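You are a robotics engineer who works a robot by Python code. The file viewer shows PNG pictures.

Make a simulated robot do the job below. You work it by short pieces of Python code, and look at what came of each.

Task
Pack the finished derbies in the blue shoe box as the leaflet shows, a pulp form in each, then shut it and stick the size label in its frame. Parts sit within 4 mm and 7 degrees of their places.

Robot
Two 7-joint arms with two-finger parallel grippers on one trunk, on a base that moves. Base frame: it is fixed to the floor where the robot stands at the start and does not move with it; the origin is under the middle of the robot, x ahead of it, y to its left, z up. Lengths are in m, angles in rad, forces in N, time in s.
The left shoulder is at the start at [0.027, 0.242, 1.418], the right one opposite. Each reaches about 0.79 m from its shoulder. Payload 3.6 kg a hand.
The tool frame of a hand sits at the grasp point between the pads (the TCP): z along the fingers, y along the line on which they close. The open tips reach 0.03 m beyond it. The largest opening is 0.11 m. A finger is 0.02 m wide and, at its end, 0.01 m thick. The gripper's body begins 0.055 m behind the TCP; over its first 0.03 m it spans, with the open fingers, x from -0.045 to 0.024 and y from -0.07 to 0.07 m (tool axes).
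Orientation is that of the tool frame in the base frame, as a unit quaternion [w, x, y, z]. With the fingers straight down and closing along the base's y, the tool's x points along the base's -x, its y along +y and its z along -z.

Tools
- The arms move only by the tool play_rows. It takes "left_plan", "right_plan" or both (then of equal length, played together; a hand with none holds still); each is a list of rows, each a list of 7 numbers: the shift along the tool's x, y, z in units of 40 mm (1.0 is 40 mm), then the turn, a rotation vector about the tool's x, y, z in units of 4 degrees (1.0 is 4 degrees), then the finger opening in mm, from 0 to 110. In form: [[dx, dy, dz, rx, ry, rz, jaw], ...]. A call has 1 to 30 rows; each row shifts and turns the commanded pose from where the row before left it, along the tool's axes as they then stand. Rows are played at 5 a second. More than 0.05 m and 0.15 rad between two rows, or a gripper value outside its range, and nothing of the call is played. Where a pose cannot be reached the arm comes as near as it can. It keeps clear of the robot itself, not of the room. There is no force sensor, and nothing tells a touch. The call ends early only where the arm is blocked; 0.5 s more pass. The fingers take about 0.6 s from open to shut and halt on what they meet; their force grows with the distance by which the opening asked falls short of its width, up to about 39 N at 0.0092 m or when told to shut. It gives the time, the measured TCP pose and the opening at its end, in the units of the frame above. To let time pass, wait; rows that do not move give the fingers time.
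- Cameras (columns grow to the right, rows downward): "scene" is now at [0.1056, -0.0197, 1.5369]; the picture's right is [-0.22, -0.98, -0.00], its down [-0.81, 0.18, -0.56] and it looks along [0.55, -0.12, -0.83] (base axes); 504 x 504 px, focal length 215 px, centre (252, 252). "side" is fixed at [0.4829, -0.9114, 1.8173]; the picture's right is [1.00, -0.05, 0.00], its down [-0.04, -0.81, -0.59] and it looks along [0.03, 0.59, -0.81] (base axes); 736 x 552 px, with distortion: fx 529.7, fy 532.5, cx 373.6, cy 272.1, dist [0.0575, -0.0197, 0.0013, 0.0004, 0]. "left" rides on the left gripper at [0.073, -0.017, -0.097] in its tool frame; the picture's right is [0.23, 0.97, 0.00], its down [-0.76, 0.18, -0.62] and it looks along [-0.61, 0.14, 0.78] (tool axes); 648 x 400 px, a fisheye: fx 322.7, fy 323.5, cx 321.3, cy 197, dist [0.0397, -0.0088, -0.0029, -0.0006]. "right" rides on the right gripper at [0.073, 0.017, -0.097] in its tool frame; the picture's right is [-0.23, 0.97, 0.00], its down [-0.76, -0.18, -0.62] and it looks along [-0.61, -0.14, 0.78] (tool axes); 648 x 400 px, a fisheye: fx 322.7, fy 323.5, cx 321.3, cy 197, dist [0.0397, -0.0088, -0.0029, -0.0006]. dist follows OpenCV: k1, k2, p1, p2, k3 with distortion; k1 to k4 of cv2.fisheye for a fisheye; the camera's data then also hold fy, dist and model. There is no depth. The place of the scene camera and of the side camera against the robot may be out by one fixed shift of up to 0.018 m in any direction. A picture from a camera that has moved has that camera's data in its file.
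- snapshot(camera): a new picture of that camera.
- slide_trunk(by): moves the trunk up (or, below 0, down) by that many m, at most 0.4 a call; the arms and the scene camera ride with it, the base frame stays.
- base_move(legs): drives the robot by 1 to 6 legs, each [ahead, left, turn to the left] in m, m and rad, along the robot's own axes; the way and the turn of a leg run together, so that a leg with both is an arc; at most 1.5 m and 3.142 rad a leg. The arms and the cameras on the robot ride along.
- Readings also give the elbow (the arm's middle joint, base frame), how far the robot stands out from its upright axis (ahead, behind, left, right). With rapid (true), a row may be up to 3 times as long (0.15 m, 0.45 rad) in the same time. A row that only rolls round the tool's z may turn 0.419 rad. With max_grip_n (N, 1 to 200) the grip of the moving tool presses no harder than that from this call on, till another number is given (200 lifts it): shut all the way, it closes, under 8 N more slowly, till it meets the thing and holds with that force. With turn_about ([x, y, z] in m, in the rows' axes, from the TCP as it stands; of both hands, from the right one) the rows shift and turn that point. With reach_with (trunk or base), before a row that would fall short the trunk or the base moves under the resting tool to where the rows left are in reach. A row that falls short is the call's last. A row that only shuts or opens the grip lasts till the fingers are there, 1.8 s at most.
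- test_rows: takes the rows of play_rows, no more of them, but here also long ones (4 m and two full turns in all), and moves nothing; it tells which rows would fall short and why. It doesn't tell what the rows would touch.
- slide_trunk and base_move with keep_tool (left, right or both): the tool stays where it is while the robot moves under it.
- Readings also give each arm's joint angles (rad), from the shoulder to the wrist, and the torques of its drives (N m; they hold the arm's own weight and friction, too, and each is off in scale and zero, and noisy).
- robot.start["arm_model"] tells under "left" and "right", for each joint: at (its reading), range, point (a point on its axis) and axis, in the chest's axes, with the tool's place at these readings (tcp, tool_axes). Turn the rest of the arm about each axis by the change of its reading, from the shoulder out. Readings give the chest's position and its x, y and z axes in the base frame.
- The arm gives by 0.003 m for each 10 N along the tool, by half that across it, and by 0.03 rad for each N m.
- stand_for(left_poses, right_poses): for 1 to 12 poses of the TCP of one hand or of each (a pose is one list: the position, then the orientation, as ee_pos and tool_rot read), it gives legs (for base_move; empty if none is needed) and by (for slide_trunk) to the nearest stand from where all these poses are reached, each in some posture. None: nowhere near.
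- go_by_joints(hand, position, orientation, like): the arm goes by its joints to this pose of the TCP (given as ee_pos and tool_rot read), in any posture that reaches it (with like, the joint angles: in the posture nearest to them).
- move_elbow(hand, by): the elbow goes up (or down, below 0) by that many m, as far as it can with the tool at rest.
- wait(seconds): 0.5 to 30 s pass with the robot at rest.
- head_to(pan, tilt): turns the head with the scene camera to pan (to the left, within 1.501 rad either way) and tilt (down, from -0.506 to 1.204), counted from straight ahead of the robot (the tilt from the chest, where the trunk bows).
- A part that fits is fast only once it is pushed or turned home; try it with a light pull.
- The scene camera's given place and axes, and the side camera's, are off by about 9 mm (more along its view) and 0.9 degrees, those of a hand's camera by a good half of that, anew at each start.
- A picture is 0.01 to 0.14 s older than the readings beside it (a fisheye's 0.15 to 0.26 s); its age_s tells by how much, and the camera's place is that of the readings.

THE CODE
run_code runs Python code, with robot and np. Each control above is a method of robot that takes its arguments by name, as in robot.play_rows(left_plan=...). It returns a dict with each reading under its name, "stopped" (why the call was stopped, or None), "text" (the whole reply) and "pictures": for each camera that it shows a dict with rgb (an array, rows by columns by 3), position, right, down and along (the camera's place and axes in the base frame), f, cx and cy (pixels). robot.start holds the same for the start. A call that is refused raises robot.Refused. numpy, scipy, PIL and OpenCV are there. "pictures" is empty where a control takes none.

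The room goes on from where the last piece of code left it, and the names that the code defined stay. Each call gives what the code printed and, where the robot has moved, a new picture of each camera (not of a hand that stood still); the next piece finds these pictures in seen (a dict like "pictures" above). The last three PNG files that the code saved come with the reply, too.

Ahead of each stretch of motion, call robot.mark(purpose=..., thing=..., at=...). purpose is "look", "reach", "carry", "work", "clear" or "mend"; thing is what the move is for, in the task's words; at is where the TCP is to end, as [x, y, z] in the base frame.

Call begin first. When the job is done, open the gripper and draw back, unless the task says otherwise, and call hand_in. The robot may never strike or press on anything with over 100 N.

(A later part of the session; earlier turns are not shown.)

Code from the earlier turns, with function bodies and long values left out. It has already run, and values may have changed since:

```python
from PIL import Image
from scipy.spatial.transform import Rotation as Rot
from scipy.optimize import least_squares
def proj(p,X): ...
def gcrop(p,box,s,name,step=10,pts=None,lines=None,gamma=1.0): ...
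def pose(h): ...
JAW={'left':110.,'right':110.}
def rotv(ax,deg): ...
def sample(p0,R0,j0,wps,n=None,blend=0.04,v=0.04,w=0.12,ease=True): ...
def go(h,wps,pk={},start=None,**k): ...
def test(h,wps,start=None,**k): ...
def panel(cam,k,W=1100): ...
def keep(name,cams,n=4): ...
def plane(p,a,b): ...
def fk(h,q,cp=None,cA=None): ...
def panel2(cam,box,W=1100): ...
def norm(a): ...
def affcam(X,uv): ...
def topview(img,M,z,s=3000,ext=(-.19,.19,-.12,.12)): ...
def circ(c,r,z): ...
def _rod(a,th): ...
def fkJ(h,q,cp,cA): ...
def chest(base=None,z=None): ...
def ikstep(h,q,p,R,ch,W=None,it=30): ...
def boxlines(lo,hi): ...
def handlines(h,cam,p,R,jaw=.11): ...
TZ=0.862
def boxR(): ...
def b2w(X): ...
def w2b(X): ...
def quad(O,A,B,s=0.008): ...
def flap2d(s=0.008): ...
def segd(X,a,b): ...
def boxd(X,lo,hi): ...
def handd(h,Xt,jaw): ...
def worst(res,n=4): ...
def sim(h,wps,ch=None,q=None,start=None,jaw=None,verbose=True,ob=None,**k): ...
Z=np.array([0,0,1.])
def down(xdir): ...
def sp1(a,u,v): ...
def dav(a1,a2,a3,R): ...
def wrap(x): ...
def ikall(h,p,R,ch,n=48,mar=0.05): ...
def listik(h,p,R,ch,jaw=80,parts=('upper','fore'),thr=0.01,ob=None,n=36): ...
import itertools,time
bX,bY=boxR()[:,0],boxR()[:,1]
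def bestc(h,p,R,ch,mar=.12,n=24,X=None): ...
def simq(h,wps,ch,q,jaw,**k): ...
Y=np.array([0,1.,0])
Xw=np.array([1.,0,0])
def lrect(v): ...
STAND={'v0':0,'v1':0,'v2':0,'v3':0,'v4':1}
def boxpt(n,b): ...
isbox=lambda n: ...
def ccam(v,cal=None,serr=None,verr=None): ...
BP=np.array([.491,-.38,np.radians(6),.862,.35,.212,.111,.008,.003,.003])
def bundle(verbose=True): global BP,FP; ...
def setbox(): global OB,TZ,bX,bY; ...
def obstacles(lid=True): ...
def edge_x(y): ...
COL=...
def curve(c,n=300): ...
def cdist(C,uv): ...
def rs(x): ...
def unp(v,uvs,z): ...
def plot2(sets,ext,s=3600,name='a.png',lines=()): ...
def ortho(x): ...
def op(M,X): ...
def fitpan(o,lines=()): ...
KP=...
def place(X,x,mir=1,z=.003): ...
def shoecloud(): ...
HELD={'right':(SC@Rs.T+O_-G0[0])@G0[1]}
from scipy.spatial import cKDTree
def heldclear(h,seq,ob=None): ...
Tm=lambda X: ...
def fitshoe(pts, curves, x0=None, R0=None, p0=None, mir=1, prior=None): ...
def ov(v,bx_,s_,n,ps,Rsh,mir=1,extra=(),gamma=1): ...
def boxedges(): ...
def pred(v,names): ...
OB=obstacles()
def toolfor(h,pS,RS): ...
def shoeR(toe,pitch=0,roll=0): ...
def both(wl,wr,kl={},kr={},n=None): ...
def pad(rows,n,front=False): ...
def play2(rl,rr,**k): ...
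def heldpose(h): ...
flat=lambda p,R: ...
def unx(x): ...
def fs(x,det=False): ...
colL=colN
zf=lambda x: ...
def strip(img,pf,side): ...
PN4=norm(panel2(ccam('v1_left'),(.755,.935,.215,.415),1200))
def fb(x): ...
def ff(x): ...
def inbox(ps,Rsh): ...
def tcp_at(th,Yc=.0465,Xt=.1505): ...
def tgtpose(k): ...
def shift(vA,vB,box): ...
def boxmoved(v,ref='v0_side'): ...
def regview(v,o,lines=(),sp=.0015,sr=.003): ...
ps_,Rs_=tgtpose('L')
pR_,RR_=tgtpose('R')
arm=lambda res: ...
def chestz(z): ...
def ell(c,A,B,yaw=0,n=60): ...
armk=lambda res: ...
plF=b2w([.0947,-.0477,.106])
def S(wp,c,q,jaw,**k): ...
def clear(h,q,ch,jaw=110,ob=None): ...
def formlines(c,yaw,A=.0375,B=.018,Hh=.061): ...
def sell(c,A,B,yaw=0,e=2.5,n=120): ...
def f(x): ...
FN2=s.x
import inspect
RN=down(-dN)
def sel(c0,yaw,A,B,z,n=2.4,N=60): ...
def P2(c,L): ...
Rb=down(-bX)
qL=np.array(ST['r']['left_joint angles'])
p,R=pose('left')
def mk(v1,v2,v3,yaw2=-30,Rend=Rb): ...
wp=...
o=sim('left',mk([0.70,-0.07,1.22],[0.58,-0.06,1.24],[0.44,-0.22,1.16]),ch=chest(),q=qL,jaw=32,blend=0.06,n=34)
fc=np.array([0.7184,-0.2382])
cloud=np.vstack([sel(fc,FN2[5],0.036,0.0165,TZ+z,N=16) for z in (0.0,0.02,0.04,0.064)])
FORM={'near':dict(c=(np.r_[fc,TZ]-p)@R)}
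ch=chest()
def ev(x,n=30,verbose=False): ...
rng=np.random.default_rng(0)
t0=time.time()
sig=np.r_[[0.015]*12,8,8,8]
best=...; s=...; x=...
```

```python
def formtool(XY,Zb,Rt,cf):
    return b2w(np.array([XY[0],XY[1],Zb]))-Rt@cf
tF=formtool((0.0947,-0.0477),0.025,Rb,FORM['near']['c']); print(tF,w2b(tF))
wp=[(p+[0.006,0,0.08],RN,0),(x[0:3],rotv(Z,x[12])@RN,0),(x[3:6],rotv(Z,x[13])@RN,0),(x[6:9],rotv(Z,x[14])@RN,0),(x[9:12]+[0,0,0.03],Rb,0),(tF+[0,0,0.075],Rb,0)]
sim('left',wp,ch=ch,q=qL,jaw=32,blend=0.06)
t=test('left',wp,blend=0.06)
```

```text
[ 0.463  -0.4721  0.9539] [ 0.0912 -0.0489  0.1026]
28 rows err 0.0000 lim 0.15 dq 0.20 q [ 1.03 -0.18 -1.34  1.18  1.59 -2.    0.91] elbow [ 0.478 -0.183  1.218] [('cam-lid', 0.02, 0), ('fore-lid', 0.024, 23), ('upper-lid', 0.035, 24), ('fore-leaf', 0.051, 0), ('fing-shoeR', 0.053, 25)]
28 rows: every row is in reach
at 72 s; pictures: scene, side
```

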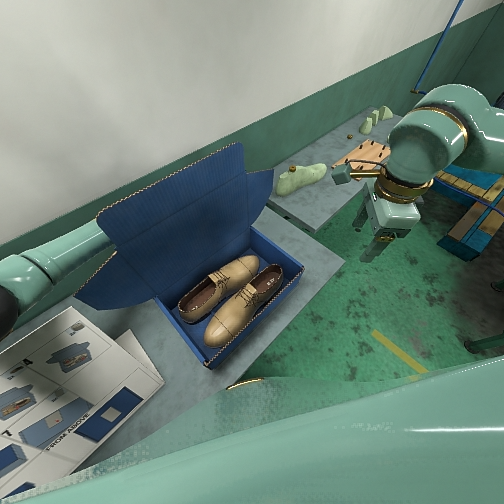

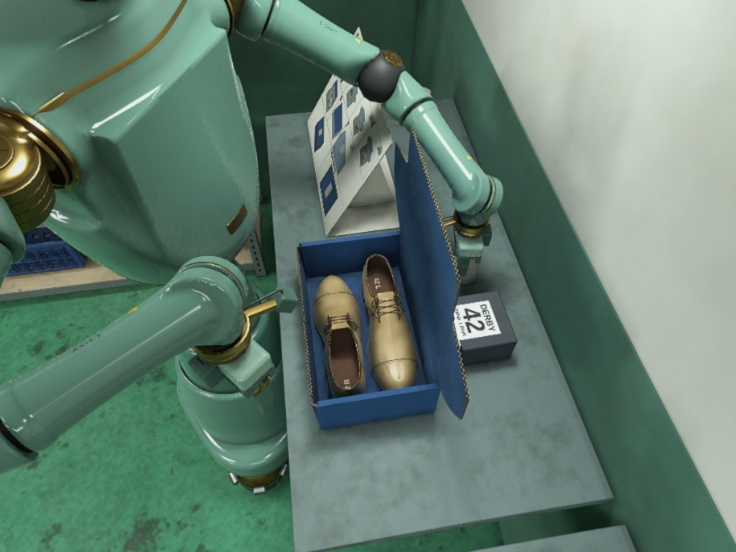

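```python
JAW['left']=0
robot.mark(purpose='carry',thing='pulp form',at=[float(v) for v in tF])
r=go('left',wp,blend=0.06)
```

```text
t 77.6 stopped: None base [0.153, -0.2067, -0.431] chest [0.1616, -0.2096, 1.374]
left [0.4622, -0.4714, 1.0343] [0.002, 0.665, 0.747, -0.002] open 0.0304 elbow [0.4861, -0.1798, 1.2255] q [1.079, -0.168, -1.382, 1.213, 1.639, -1.981, 0.937] tq [15.23, -4.04, 5.66, 3.19, -0.05, 0.1, 0.0]
at 78 s; pictures: scene, left, side
```

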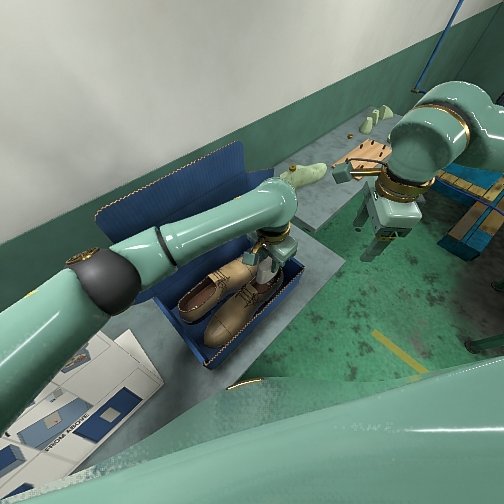

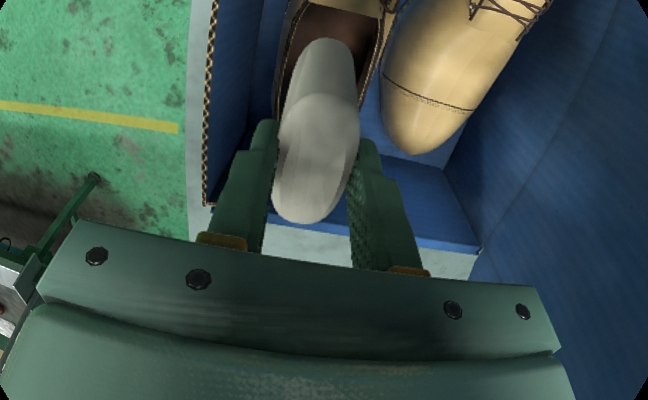

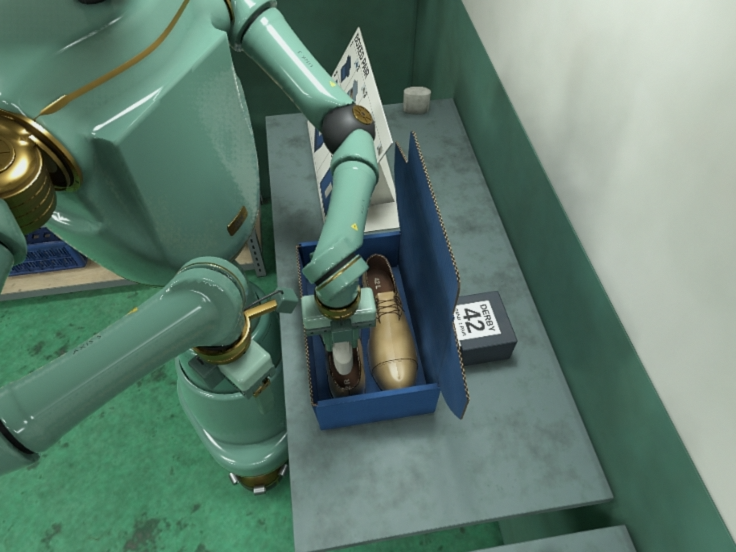

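```python
STAND['v24']=2; keep('v24',['left','side','scene'])
c=ccam('v24_left')
gcrop(c,(240,0,410,240),5,'a.png',gamma=0.8)
gcrop(ccam('v24_side'),(310,300,380,410),10,'b.png',gamma=0.7)
gcrop(ccam('v24_scene'),(235,235,305,305),14,'c.png',gamma=0.7)
```

```text
at 78 s; pictures: a.png, b.png, c.png
```

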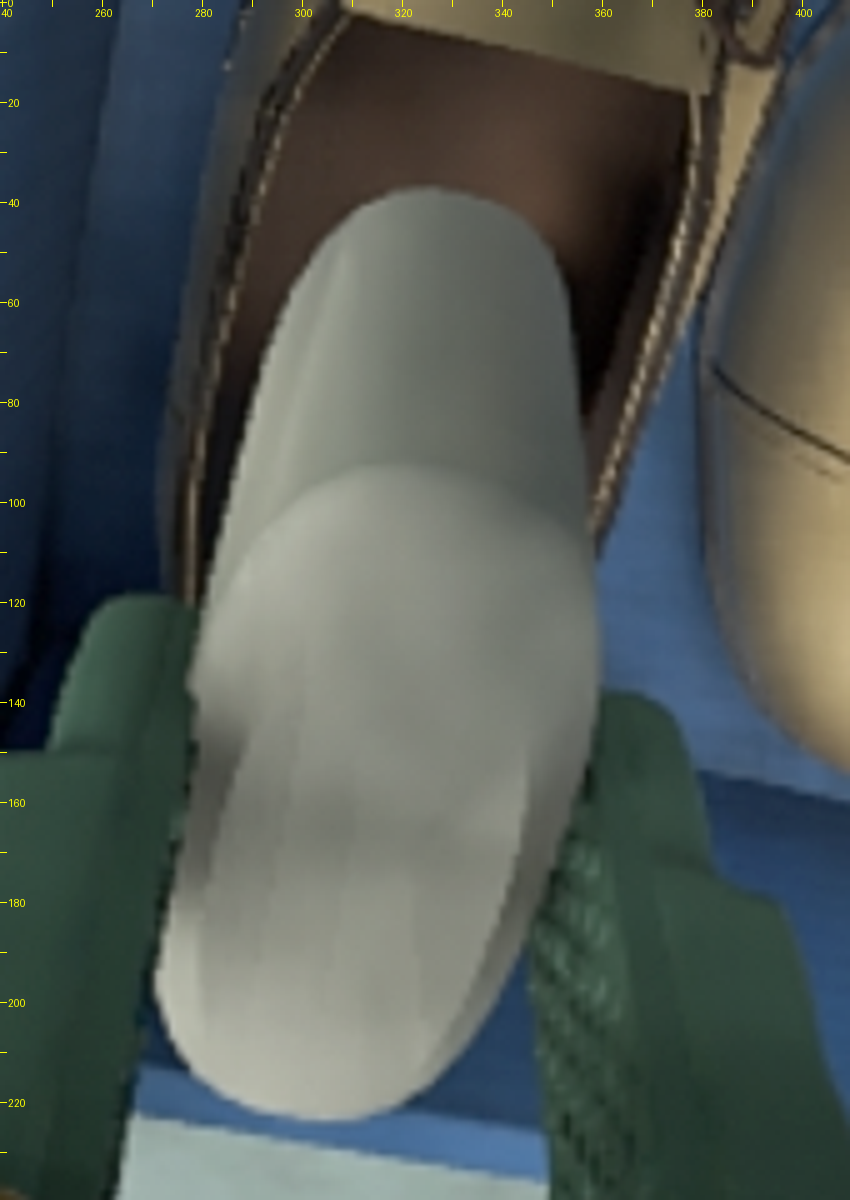

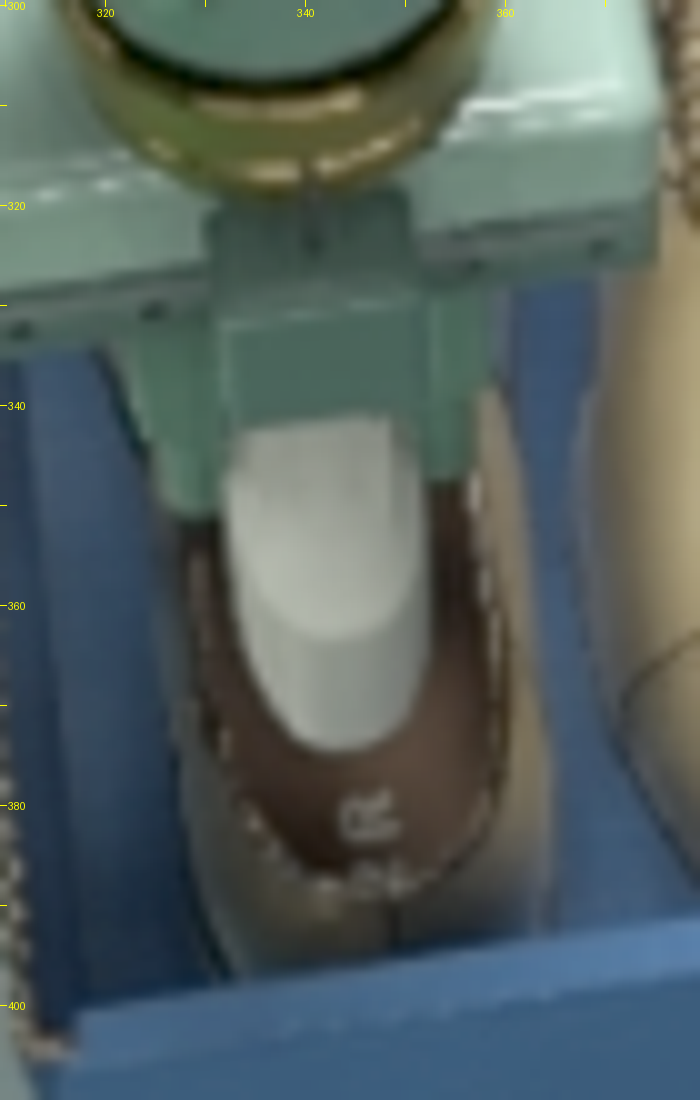

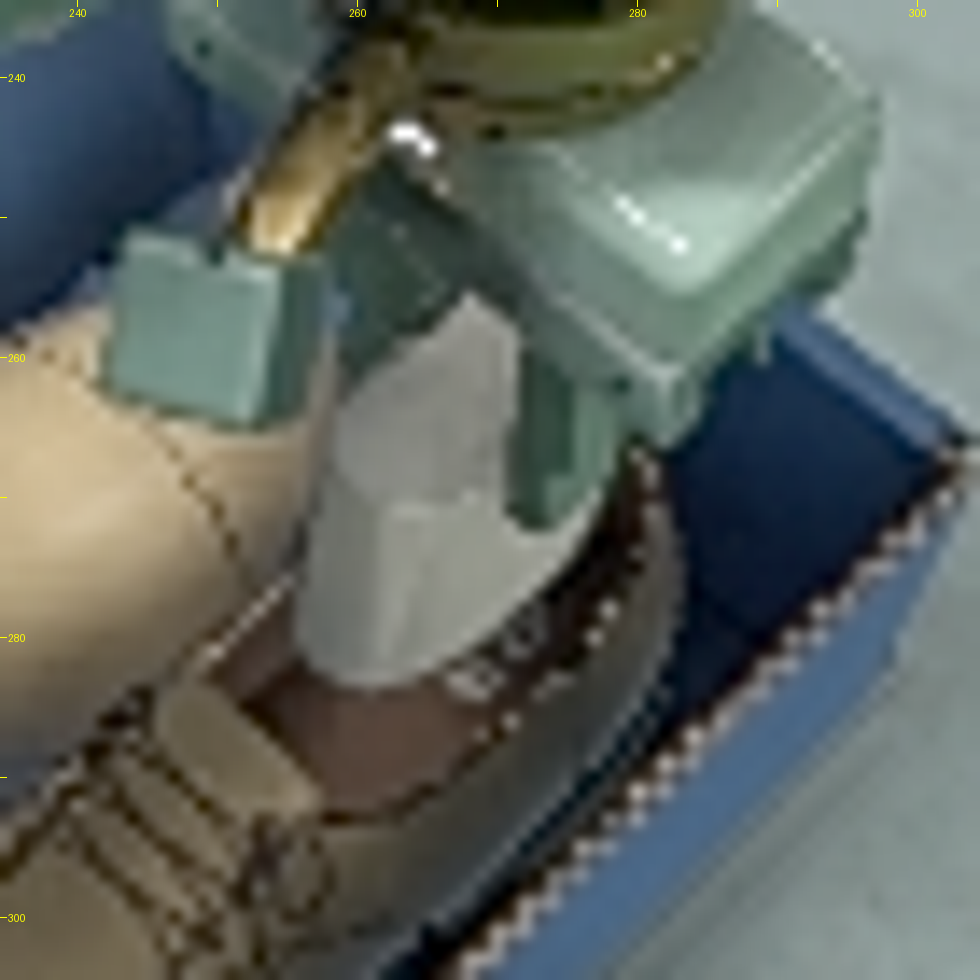

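```python
def cp(lst,o,s): return np.array(lst)/s+np.array(o)-0.5+0.5/s*0
T24=cp([(290,510),(400,463),(500,485),(570,545),(600,650),(560,860),(520,950),(470,1040),(400,1105),(325,1121),(250,1108),(190,1070),(157,990),(170,890),(230,580)],(240,0),5)+0.5
B24=cp([(285,295),(320,240),(370,200),(430,187),(490,200),(540,230),(565,280)],(240,0),5)+0.5
T23=cp([(400,268),(500,285),(570,335),(602,430),(595,580),(500,880),(450,960),(400,998),(325,1012),(250,1000),(185,950),(153,850),(250,375),(320,295)],(240,30),5)+0.5
B23=cp([(300,165),(350,110),(415,95),(480,110),(525,150)],(240,30),5)+0.5
T22=cp([(455,233),(540,252),(600,300),(635,400),(630,520),(590,680),(540,810),(470,930),(410,975),(350,990),(280,978),(215,925),(187,830),(195,660),(250,435),(310,320),(380,255)],(250,20),6)+0.5
B22=cp([(305,225),(350,150),(400,108),(450,97),(500,108),(550,145),(575,200)],(250,20),6)+0.5
TS=cp([(225,490),(245,570),(285,625),(335,640),(390,615),(425,550),(428,480)],(310,300),10)+0.5
BS=cp([(262,690),(295,735),(340,751),(390,735),(425,680)],(310,300),10)+0.5
def fcurves(pos,Rm,A,B,H,n,N=240):
    b=sel((0,0),0,A,B,0,n,N); t=b+[0,0,H]
    return pos+t@Rm.T, pos+b@Rm.T
def pd(c,curve,pts):
    uv=np.asarray(proj(c,curve)).reshape(-1,2)
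    a=uv[:-1][None];b=uv[1:][None];q=pts[:,None]
    ab=b-a; t=np.clip(((q-a)*ab).sum(-1)/((ab*ab).sum(-1)+1e-12),0,1)
    d=np.linalg.norm(q-(a+t[...,None]*ab),axis=-1); i=d.argmin(1); k=np.arange(len(pts))
    cr=ab[0,i,0]*(pts[:,1]-uv[i,1])-ab[0,i,1]*(pts[:,0]-uv[i,0])
    return d[k,i]*np.sign(cr)
c22,c23,c24,s24=[ccam(v) for v in ('v22_left','v23_left','v24_left','v24_side')]
p4,R4=pose('left')
def res(x):
    A,B,H,n=x[:4]; out=[]
    for c,T,Bp,xx in ((c22,T22,B22,x[4:7]),(c23,T23,B23,x[7:10])):
        t,b=fcurves(np.r_[xx[:2],TZ],rotv(Z,xx[2]),A,B,H,n)
        out+=[pd(c,t,T),pd(c,b,Bp)]
    Rm=rotv(Z,x[13])@rotv(Y,x[14])@rotv(Xw,x[15])
    t,b=fcurves(x[10:13],Rm,A,B,H,n)
    out+=[pd(c24,t,T24),pd(c24,b,B24),0.5*pd(s24,t,TS+x[16:18]),0.5*pd(s24,b,BS+x[16:18]),x[16:18]*0.5,(x[4:6]-x[7:9])/0.001]
    return np.concatenate(out)
x0=np.r_[0.036,0.0165,0.064,2.4,0.7171,-0.2378,-3.8,0.7184,-0.2382,-3.8,p4+R4@FORM['near']['c'],-83.5,0,0,0,0]
f=least_squares(res,x0,x_scale=np.r_[[0.001]*3,0.1,[0.001,0.001,1]*2,[0.001]*3,1,1,1,1,1])
print(np.round(f.x,4),np.sqrt(np.mean(f.fun**2)))
print('in tool',(f.x[10:13]-p4)@R4, 'box',w2b(f.x[10:13]))
Rm=rotv(Z,f.x[13])@rotv(Y,f.x[14])@rotv(Xw,f.x[15]); print(R4.T@Rm)
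t,b=fcurves(f.x[10:13],Rm,*f.x[:4])
gcrop(c24,(240,0,410,240),4,'a.png',gamma=0.8,lines=P2(c24,[t,b]))
gcrop(s24,(310,300,380,410),8,'b.png',gamma=0.7,lines=P2(s24,[t,b]))
cs=ccam('v24_scene');gcrop(cs,(235,235,305,305),12,'c.png',gamma=0.7,lines=P2(cs,[t,b]))
```

```text
[  0.0374   0.0168   0.062    2.6637   0.7186  -0.2373  -4.1064   0.7205
  -0.2375  -1.8962   0.4644  -0.4679   0.9546 -81.9968   8.144    0.5089
   1.4842   0.4651] 0.7238063589755065
in tool [0.0036 0.0026 0.0796] box [ 0.0872 -0.047   0.1033]
[[-0.9888  0.0224 -0.1474]
 [ 0.0235  0.9997 -0.0059]
 [ 0.1472 -0.0092 -0.9891]]
at 78 s; pictures: a.png, b.png, c.png
```

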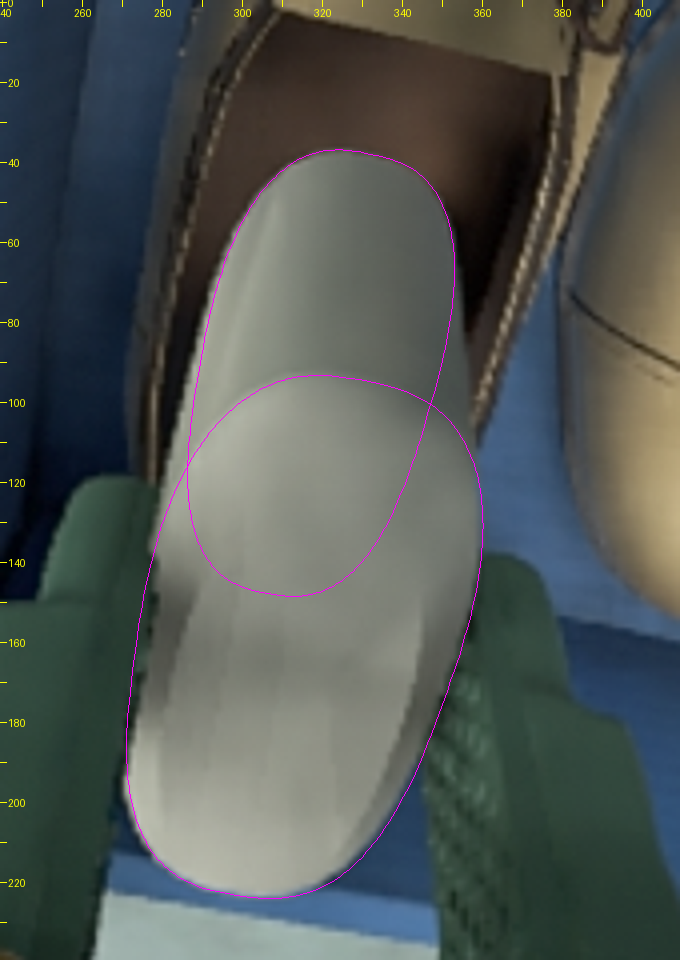

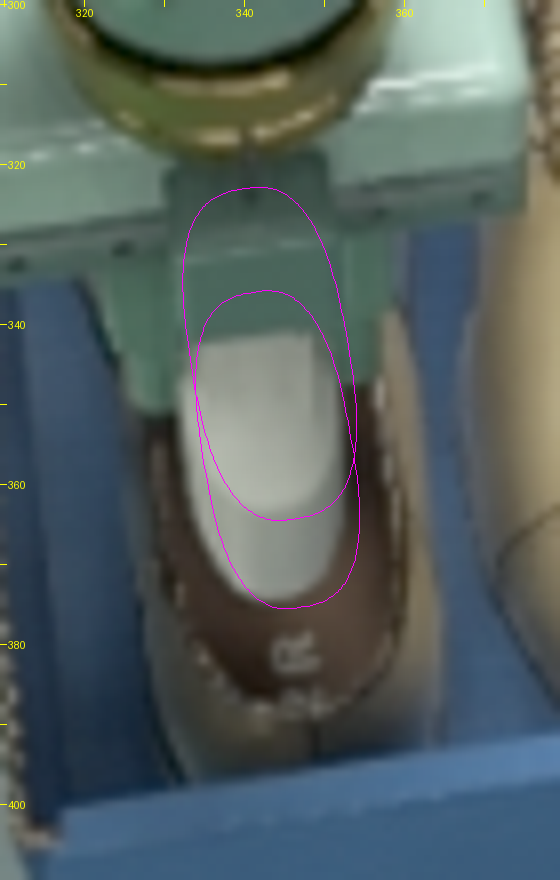

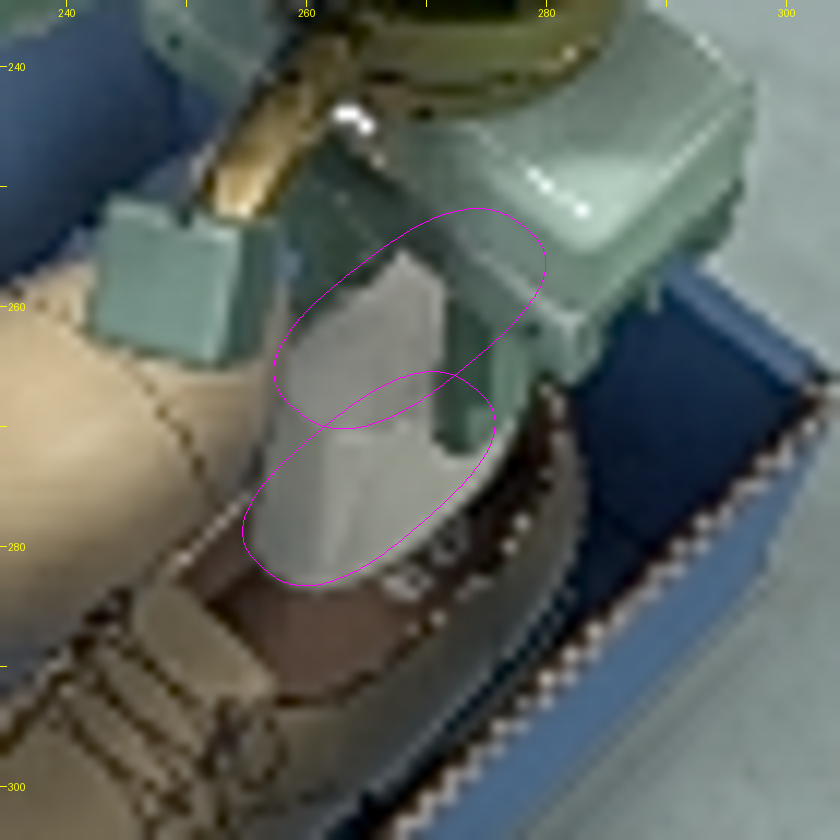

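```python
FD=f.x[:4].copy()
print(np.shape(COL), np.round(COL[::max(1,len(COL)//24)],4))
colw=pR_+np.array(COL)@RR_.T
print(np.round(np.array([w2b(v) for v in colw])[::max(1,len(COL)//24)],4))
print(np.round(np.array([w2b(v) for v in b])[[0,60,120,180]],4),np.round(np.array([w2b(v) for v in t])[[0,60,120,180]],4))
gcrop(c24,(180,0,500,260),3,'a.png',gamma=0.8,lines=P2(c24,[colw]))
print(type(PN4), np.shape(PN4) if not isinstance(PN4,dict) else PN4.keys())
```

```text
Traceback (most recent call last):
  File "code102", line 3, in <module>
    print(np.shape(COL), np.round(COL[::max(1,len(COL)//24)],4))
                                  ~~~^^^^^^^^^^^^^^^^^^^^^^^
KeyError: slice(None, None, 1)
at 78 s; pictures: none, as the robot has not moved
```

```python
print({k:np.shape(v) for k,v in COL.items()})
for n_ in ['SC','SCV','SO','SH','KP','colB','colF','colL','colN','PN4','FIT','HS']:
    v=globals()[n_]
    try: print(n_, type(v), {k:np.shape(u) for k,u in v.items()} if isinstance(v,dict) else np.shape(v))
    except Exception as e: print(n_,e)
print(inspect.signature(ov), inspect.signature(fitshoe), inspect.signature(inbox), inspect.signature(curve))
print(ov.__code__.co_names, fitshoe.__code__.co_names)
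```

```text
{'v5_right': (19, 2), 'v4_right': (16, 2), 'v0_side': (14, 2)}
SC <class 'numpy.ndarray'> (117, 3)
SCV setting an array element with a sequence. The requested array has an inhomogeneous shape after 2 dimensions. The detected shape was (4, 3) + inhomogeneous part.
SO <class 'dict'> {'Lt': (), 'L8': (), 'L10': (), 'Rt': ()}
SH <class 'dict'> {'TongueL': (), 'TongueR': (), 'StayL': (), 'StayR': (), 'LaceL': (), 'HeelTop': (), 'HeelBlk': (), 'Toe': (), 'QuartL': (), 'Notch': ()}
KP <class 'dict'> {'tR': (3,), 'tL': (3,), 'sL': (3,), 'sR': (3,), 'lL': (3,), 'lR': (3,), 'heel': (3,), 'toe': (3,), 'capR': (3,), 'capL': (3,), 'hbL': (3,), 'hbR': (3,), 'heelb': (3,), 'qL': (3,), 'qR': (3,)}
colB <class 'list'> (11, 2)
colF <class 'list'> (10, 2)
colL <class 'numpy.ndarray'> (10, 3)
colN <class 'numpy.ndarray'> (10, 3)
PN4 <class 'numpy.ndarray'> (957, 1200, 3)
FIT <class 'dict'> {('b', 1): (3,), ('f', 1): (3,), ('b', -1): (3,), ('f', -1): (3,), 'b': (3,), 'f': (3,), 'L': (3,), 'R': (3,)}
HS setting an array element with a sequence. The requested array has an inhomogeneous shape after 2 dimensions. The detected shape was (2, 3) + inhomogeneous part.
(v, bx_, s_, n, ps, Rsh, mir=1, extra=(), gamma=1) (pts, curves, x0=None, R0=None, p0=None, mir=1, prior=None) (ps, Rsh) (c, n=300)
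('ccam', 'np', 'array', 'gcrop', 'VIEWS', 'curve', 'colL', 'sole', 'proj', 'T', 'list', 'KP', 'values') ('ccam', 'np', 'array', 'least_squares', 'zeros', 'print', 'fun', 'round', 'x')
at 78 s; pictures: none, as the robot has not moved
```

```python
print(np.round(colL,4)); print({k:np.round(v,4) for k,v in KP.items()})
def shoebox(Xs,side):
    Xs=np.array(Xs,float).reshape(-1,3)
    return (pR_+(Xs*[1,-1,1])@RR_.T) if side=='R' else (ps_+Xs@Rs_.T)
colw=shoebox(curve(colL),'R')
print(np.round([w2b(v) for v in shoebox(colL,'R')],4))
print(np.round(np.array([w2b(v) for v in b])[[0,60,120,180]],4),np.round(np.array([w2b(v) for v in t])[[0,60,120,180]],4))
gcrop(c24,(180,0,500,260),3,'a.png',gamma=0.8,lines=P2(c24,[colw]))
Image.fromarray(PN4.astype(np.uint8)).save('b.png')
```

```text
[[ 0.1149 -0.0231  0.0893]
 [ 0.0981 -0.0277  0.0757]
 [ 0.0641 -0.0302  0.0701]
 [ 0.0349 -0.0286  0.0744]
 [ 0.01   -0.0211  0.0795]
 [ 0.0008 -0.0018  0.0812]
 [ 0.0116  0.0157  0.0796]
 [ 0.0348  0.0238  0.0746]
 [ 0.0643  0.0263  0.0711]
 [ 0.099   0.0246  0.0753]]
{'tR': array([ 0.1116, -0.0169,  0.1048]), 'tL': array([0.1122, 0.0125, 0.105 ]), 'sL': array([0.1613, 0.0179, 0.0749]), 'sR': array([ 0.1612, -0.0198,  0.0744]), 'lL': array([0.1333, 0.0354, 0.0582]), 'lR': array([ 0.1335, -0.034 ,  0.058 ]), 'heel': array([ 0.0004, -0.0016,  0.081 ]), 'toe': array([ 0.2955, -0.003 ,  0.008 ]), 'capR': array([ 0.2285, -0.0472,  0.0069]), 'capL': array([0.2274, 0.045 , 0.0075]), 'hbL': array([ 0.0615,  0.0349, -0.0001]), 'hbR': array([ 0.0616, -0.0381,  0.    ]), 'heelb': array([-0.0094, -0.0031,  0.0266]), 'qL': array([0.0906, 0.0352, 0.0192]), 'qR': array([ 0.0907, -0.0361,  0.0193])}
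[[ 0.0298 -0.0691  0.0923]
 [ 0.0466 -0.0737  0.0787]
 [ 0.0806 -0.0762  0.0731]
 [ 0.1098 -0.0746  0.0774]
 [ 0.1347 -0.0671  0.0825]
 [ 0.1439 -0.0478  0.0842]
 [ 0.1331 -0.0303  0.0826]
 [ 0.1099 -0.0222  0.0776]
 [ 0.0804 -0.0197  0.0741]
 [ 0.0457 -0.0214  0.0783]]
[[ 0.1242 -0.046   0.098 ]
 [ 0.0859 -0.0303  0.1036]
 [ 0.0502 -0.0487  0.1086]
 [ 0.0896 -0.0637  0.1029]] [[ 0.133  -0.0463  0.1594]
 [ 0.0947 -0.0306  0.165 ]
 [ 0.059  -0.049   0.17  ]
 [ 0.0984 -0.0641  0.1643]]
at 78 s; pictures: a.png, b.png
```

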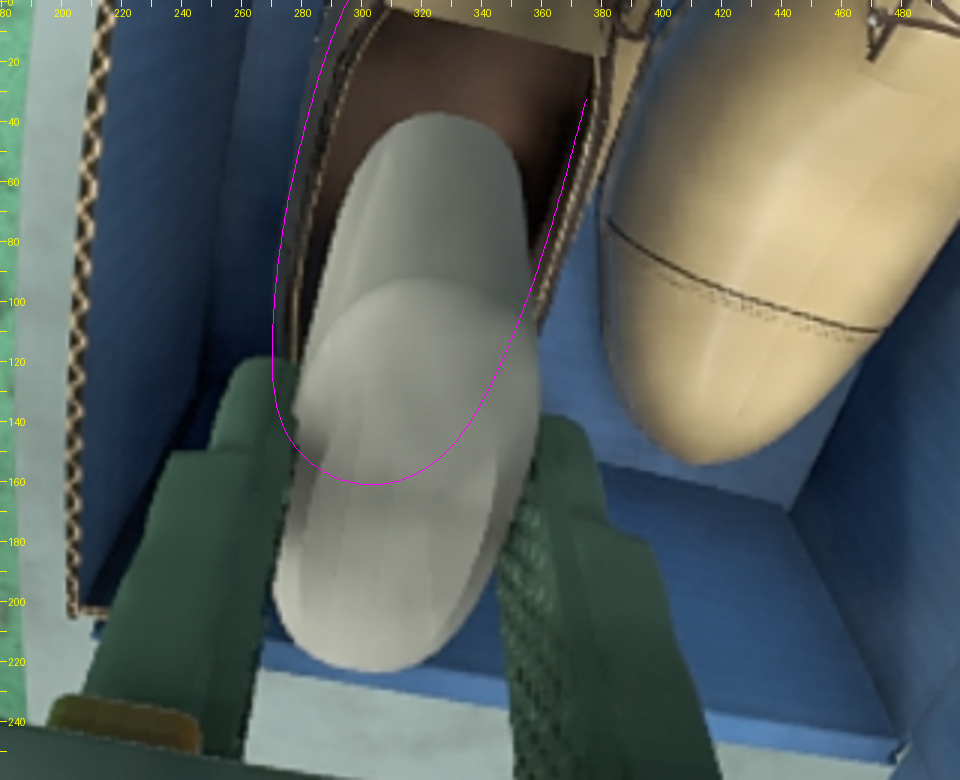

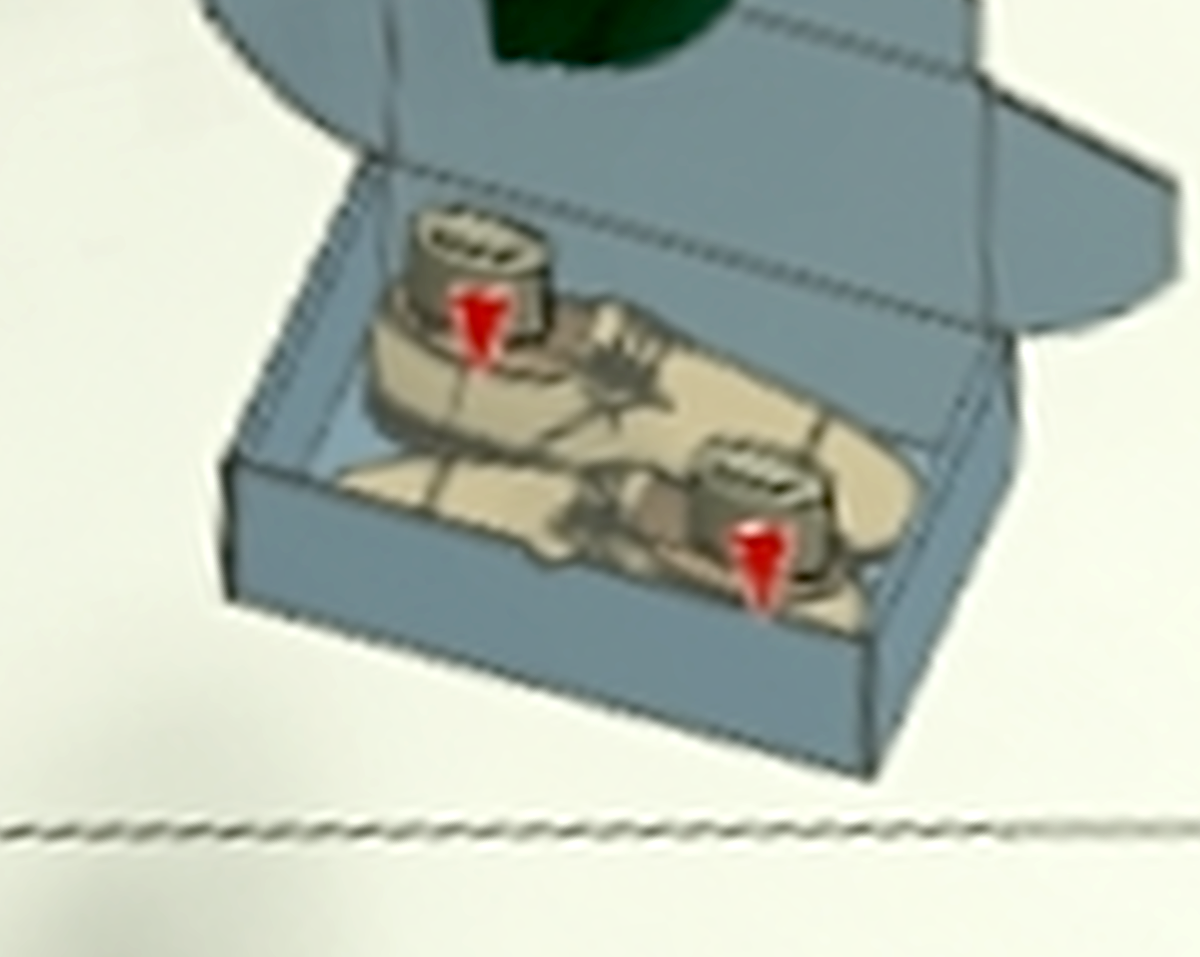

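```python
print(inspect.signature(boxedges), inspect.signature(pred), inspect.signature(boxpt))
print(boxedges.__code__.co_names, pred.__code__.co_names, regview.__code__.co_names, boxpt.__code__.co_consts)
print(BP)
def seg(a,b,n=40): return np.array([b2w(np.array(a)+(np.array(b)-np.array(a))*s) for s in np.linspace(0,1,n)])
hx_,hy_,hz_=0.3545/2,0.2137/2,0.1134
def boxl():
    L=[]
    for sx in (-1,1):
        L+=[seg((sx*hx_,-hy_,hz_),(sx*hx_,hy_,hz_)),seg((sx*(hx_-0.0105),-hy_,hz_),(sx*(hx_-0.0105),hy_,hz_)),seg((sx*(hx_-0.0105),-hy_+0.0036,0.003),(sx*(hx_-0.0105),hy_-0.0036,0.003))]
        for sy in (-1,1): L+=[seg((sx*(hx_-0.0105),sy*(hy_-0.0036),0.003),(sx*(hx_-0.0105),sy*(hy_-0.0036),hz_))]
    for sy in (-1,1): L+=[seg((-hx_,sy*hy_,hz_),(hx_,sy*hy_,hz_)),seg((-hx_+0.0105,sy*(hy_-0.0036),0.003),(hx_-0.0105,sy*(hy_-0.0036),0.003))]
    return L
def vis2(c,L):
    out=[]
    for l in L:
        l=np.array(l); d=(l-np.array(c['position']))@np.array(c['along'])
        l=l[d>0.02]
        if len(l)>1: out.append(np.asarray(proj(c,l)).reshape(-1,2))
    return out
gcrop(c24,(180,0,520,280),3.4,'a.png',gamma=0.7,lines=vis2(c24,boxl()+[colw]))
```

```text
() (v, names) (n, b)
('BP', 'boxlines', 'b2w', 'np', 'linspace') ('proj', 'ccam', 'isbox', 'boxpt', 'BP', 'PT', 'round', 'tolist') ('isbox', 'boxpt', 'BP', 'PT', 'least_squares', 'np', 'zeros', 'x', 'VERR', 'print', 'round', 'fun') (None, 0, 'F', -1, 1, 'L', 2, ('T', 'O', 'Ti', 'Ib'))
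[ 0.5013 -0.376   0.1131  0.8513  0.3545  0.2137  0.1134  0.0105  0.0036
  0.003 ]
at 78 s; pictures: a.png
```

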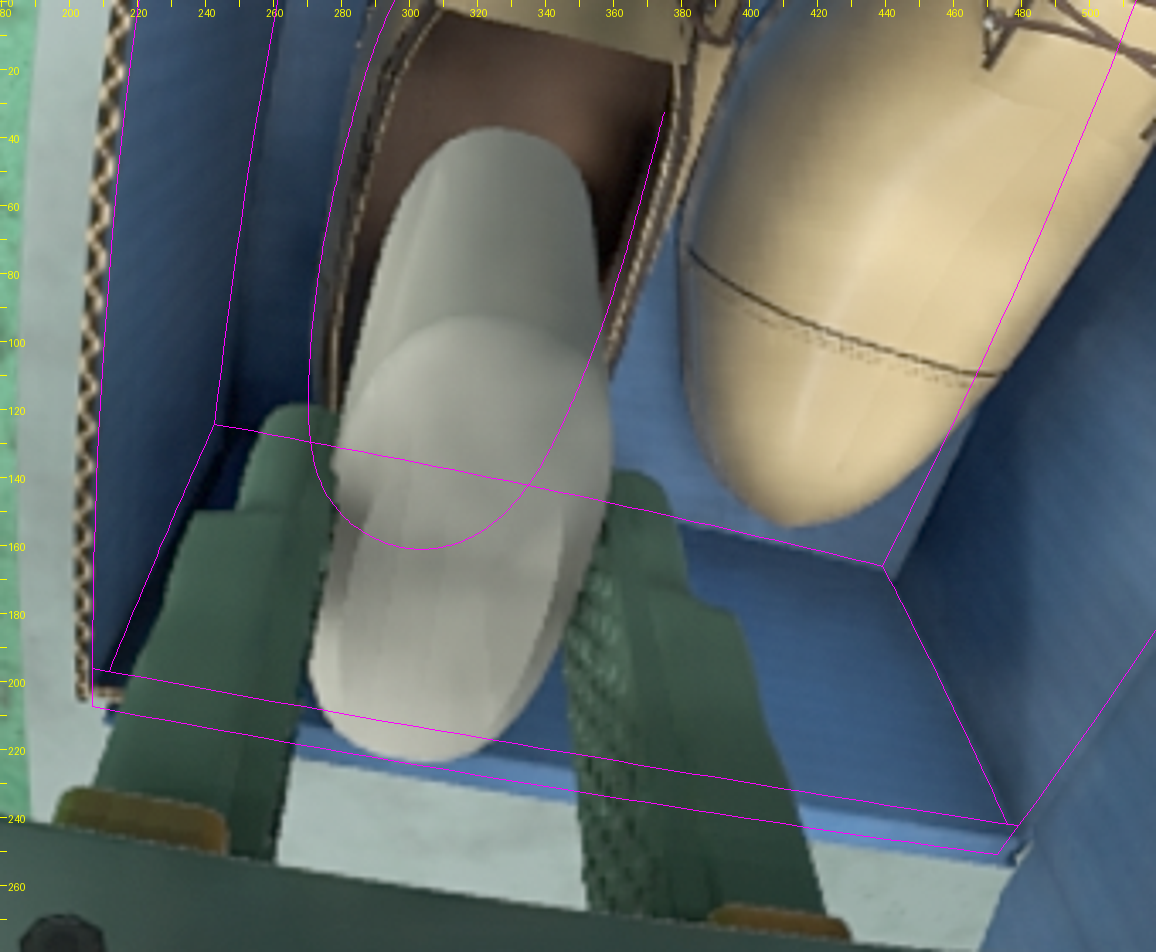

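```python
def movecam(c,dp,dr):
    c2=dict(c); Rm=Rot.from_rotvec(dr).as_matrix()
    c2['position']=np.array(c['position'])+dp
    for k in ('right','down','along'): c2[k]=Rm@np.array(c[k])
    return c2
def reg2(c,items,pts=(),sp=0.003,sr=0.005,verbose=True):
    def res(x):
        c2=movecam(c,x[:3],x[3:]); o=[x[:3]/sp*0.7,x[3:]/sr*0.7]
        for cv_,px in items: o.append(pd(c2,cv_,np.array(px,float)))
        for X_,px in pts: o.append(np.asarray(proj(c2,X_)).ravel()-px)
        return np.concatenate(o)
    f=least_squares(res,np.zeros(6),x_scale=0.001)
    if verbose: print('dp(box)',np.round([f.x[:3]@bX,f.x[:3]@bY,f.x[2]],4),'dr',np.round(np.degrees(f.x[3:]),2),'res',np.round(f.fun[6:],1))
    return movecam(c,f.x[:3],f.x[3:]),f.x
def q_(lst,o=(180,0),s=3.4): return np.array(lst)/s+np.array(o)
gcrop(c24,(260,0,400,130),7,'a.png',gamma=0.7)
gcrop(c24,(340,130,500,270),7,'b.png',gamma=0.6)
gcrop(c24,(190,0,300,230),5,'c.png',gamma=0.5)
```

```text
at 78 s; pictures: a.png, b.png, c.png
```

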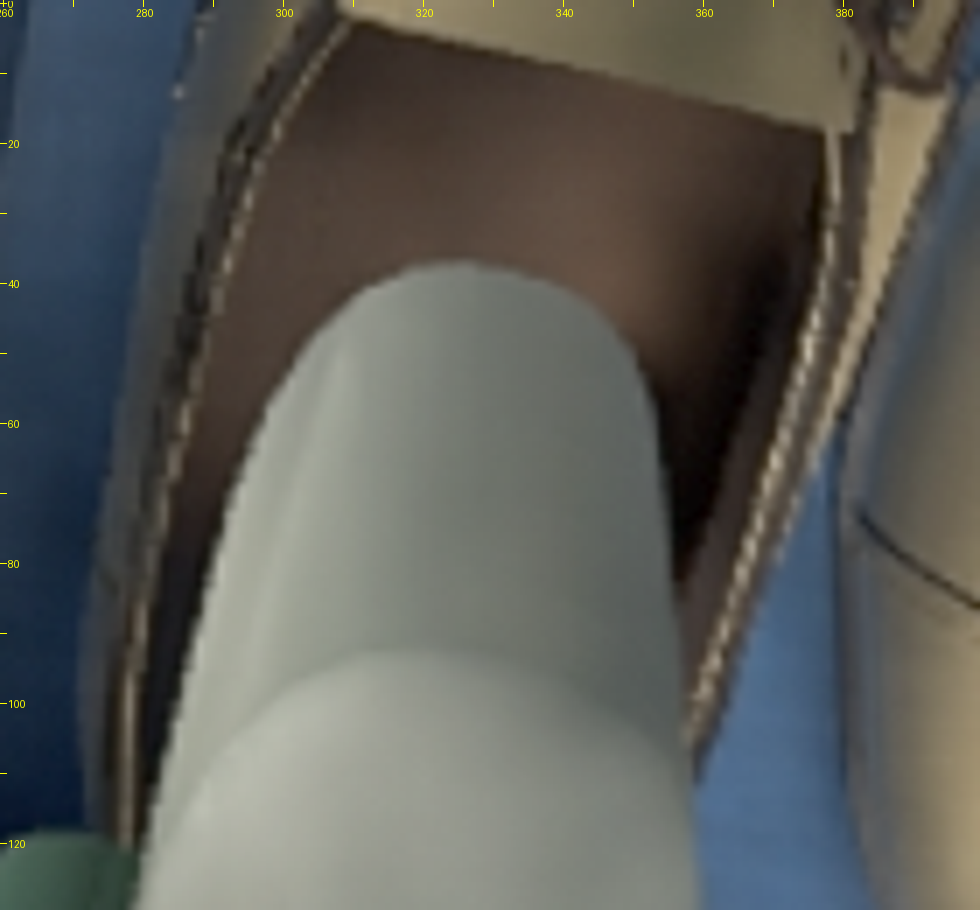

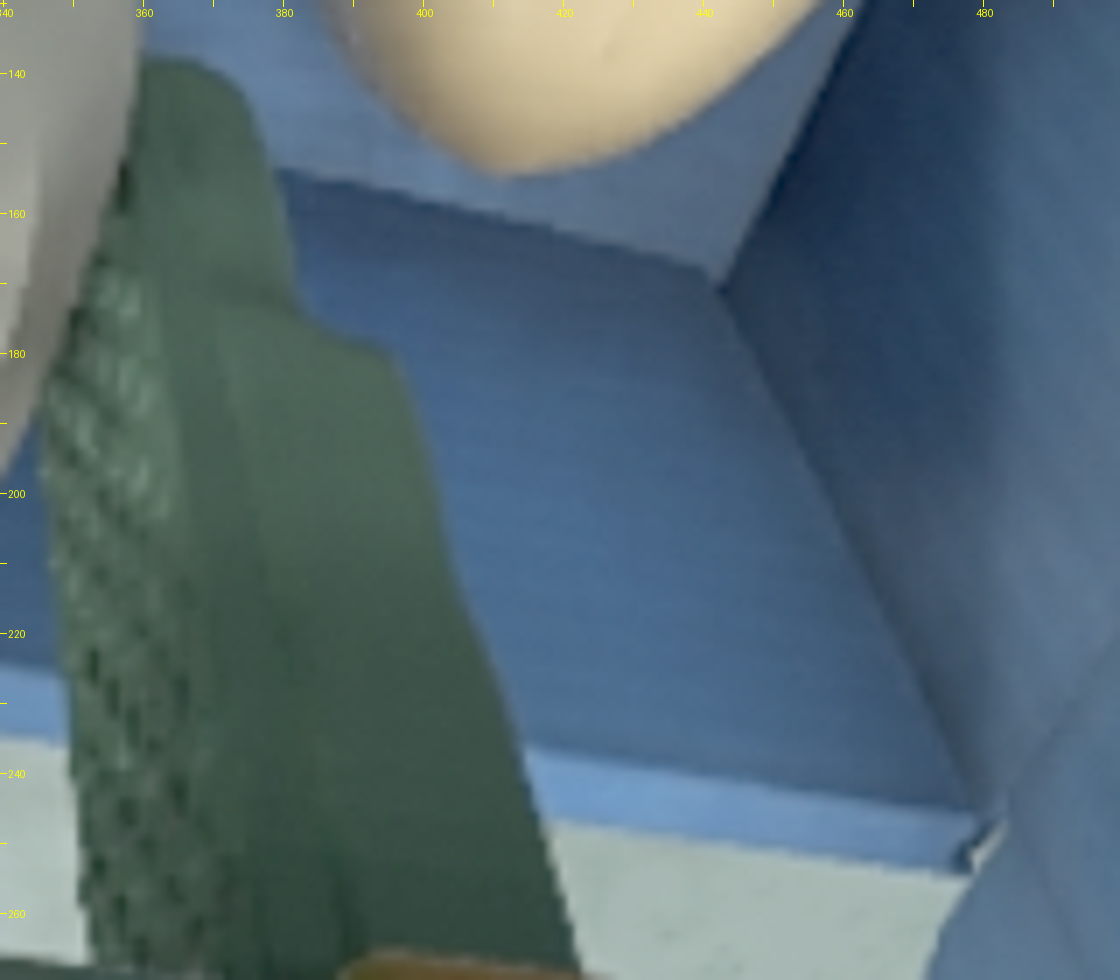

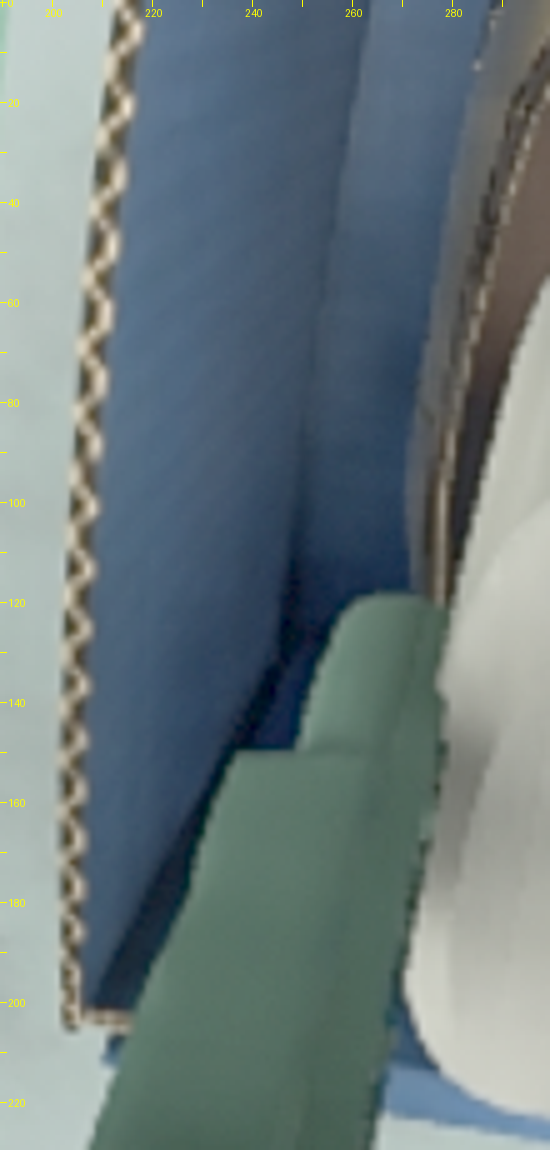

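```python
def q_(lst,o,s): return np.array(lst,float)/s+np.array(o)-0.5
hi=hx_-0.0105; hyi=hy_-0.0036
items=[(seg((hi,-hyi,0.003),(hi,hyi,0.003)),q_([(290,170),(500,217),(700,268)],(340,130),7)),
(seg((-hi,hyi,0.003),(hi,hyi,0.003)),q_([(862,5),(790,155),(730,278)],(340,130),7)),
(seg((hi,-hy_,hz_),(hi,hy_,hz_)),np.r_[q_([(5,660),(540,746),(750,782),(960,815)],(340,130),7),q_([(400,1068)],(190,0),5)]),
(seg((hx_,-hy_,hz_),(hx_,hy_,hz_)),np.r_[q_([(5,734),(560,820),(750,850),(950,874)],(340,130),7),q_([(400,1116)],(190,0),5)]),
(seg((-hi,-hyi,0.003),(hi,-hyi,0.003)),q_([(372,10),(335,250),(305,480),(290,580)],(190,0),5))]
colp=q_([(228,270),(180,440),(142,610),(128,780),(832,200),(810,340),(770,480),(705,690)],(260,0),7)
cA,xA=reg2(c24,items)
cB,xB=reg2(c24,items+[(colw,colp)])
print(np.round(pd(cA,colw,colp),1))
def carry(c0,c1,X):
    M0=np.c_[c0['right'],c0['down'],c0['along']]; M1=np.c_[c1['right'],c1['down'],c1['along']]
    return (np.array(X)-c0['position'])@M0@M1.T+c1['position']
for cc_ in (cA,cB):
    bb=carry(c24,cc_,b); print(np.round([w2b(v) for v in bb[[0,60,120,180]]],4), np.round(w2b(carry(c24,cc_,f.x[10:13])),4))
```

```text
dp(box) [-0.001  -0.0026 -0.0038] dr [-0.12  0.15 -0.27] res [-0.4 -0.5  0.   0.3 -0.  -0.5 -0.2 -0.2  0.3  0.6  1.2 -0.5 -0.3  0.2
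 -0.2 -0.4  0.6 -0.  -0.6 -0.1]
dp(box) [ 0.003  -0.0023 -0.0027] dr [ 0.66  0.33 -0.33] res [-0.7 -0.7 -0.2  0.7  0.6  0.5  0.8  0.7  1.2  1.4  2.2  0.1  0.3  0.8
  0.4  0.3  0.9  0.2 -0.4  0.  -4.3 -3.4 -2.3 -2.5 -6.3 -2.2 -2.4 -2.1]
[-4.2 -3.5 -2.5 -2.8 -8.2 -2.3 -2.4 -2.1]
[[ 0.1236 -0.0497  0.0943]
 [ 0.0854 -0.0337  0.0998]
 [ 0.0496 -0.0519  0.1048]
 [ 0.0889 -0.0672  0.0992]] [ 0.0866 -0.0505  0.0996]
[[ 0.1251 -0.0497  0.0939]
 [ 0.087  -0.0337  0.0999]
 [ 0.0512 -0.0519  0.1054]
 [ 0.0904 -0.0672  0.0993]] [ 0.0881 -0.0505  0.0997]
at 78 s; pictures: none, as the robot has not moved
```

```python
p,R=pose('left')
dXY=0.008*bX+0.0028*bY
Rt=rotv(Z,-1.5)@R
tgt=p+dXY+[0,0,-(0.0943-0.0290)]
wp=[(p+dXY*0.85+[0,0,-0.02],Rt,0),(tgt,Rt,0)]
sim('left',wp,jaw=32)
robot.mark(purpose='carry',thing='pulp form',at=[float(v) for v in tgt])
r=go('left',wp,v=0.016,blend=0.01)
print(tgt, pose('left')[0]-tgt)
```

```text
4 rows err 0.0000 lim 0.16 dq 0.10 q [ 0.98 -0.24 -1.41  0.97  1.45 -1.77  0.69] elbow [ 0.458 -0.192  1.205] [('fing-shoeR', 0.018, 3), ('fing-box', 0.042, 3), ('upper-lid', 0.049, 0), ('body-box', 0.059, 3), ('fore-lid', 0.062, 0)]
t 79.3 stopped: None base [0.153, -0.2067, -0.431] chest [0.1615, -0.2096, 1.3741]
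left [0.4669, -0.4783, 0.9671] [0.003, 0.676, 0.737, -0.001] open 0.0304 elbow [0.4597, -0.1914, 1.2053] q [0.981, -0.232, -1.412, 0.99, 1.447, -1.77, 0.696] tq [14.59, -5.81, 5.17, 3.14, 0.04, 0.06, -0.04]
[ 0.4659 -0.479   0.969 ] [ 0.001   0.0007 -0.0019]
at 79 s; pictures: scene, left, side
```

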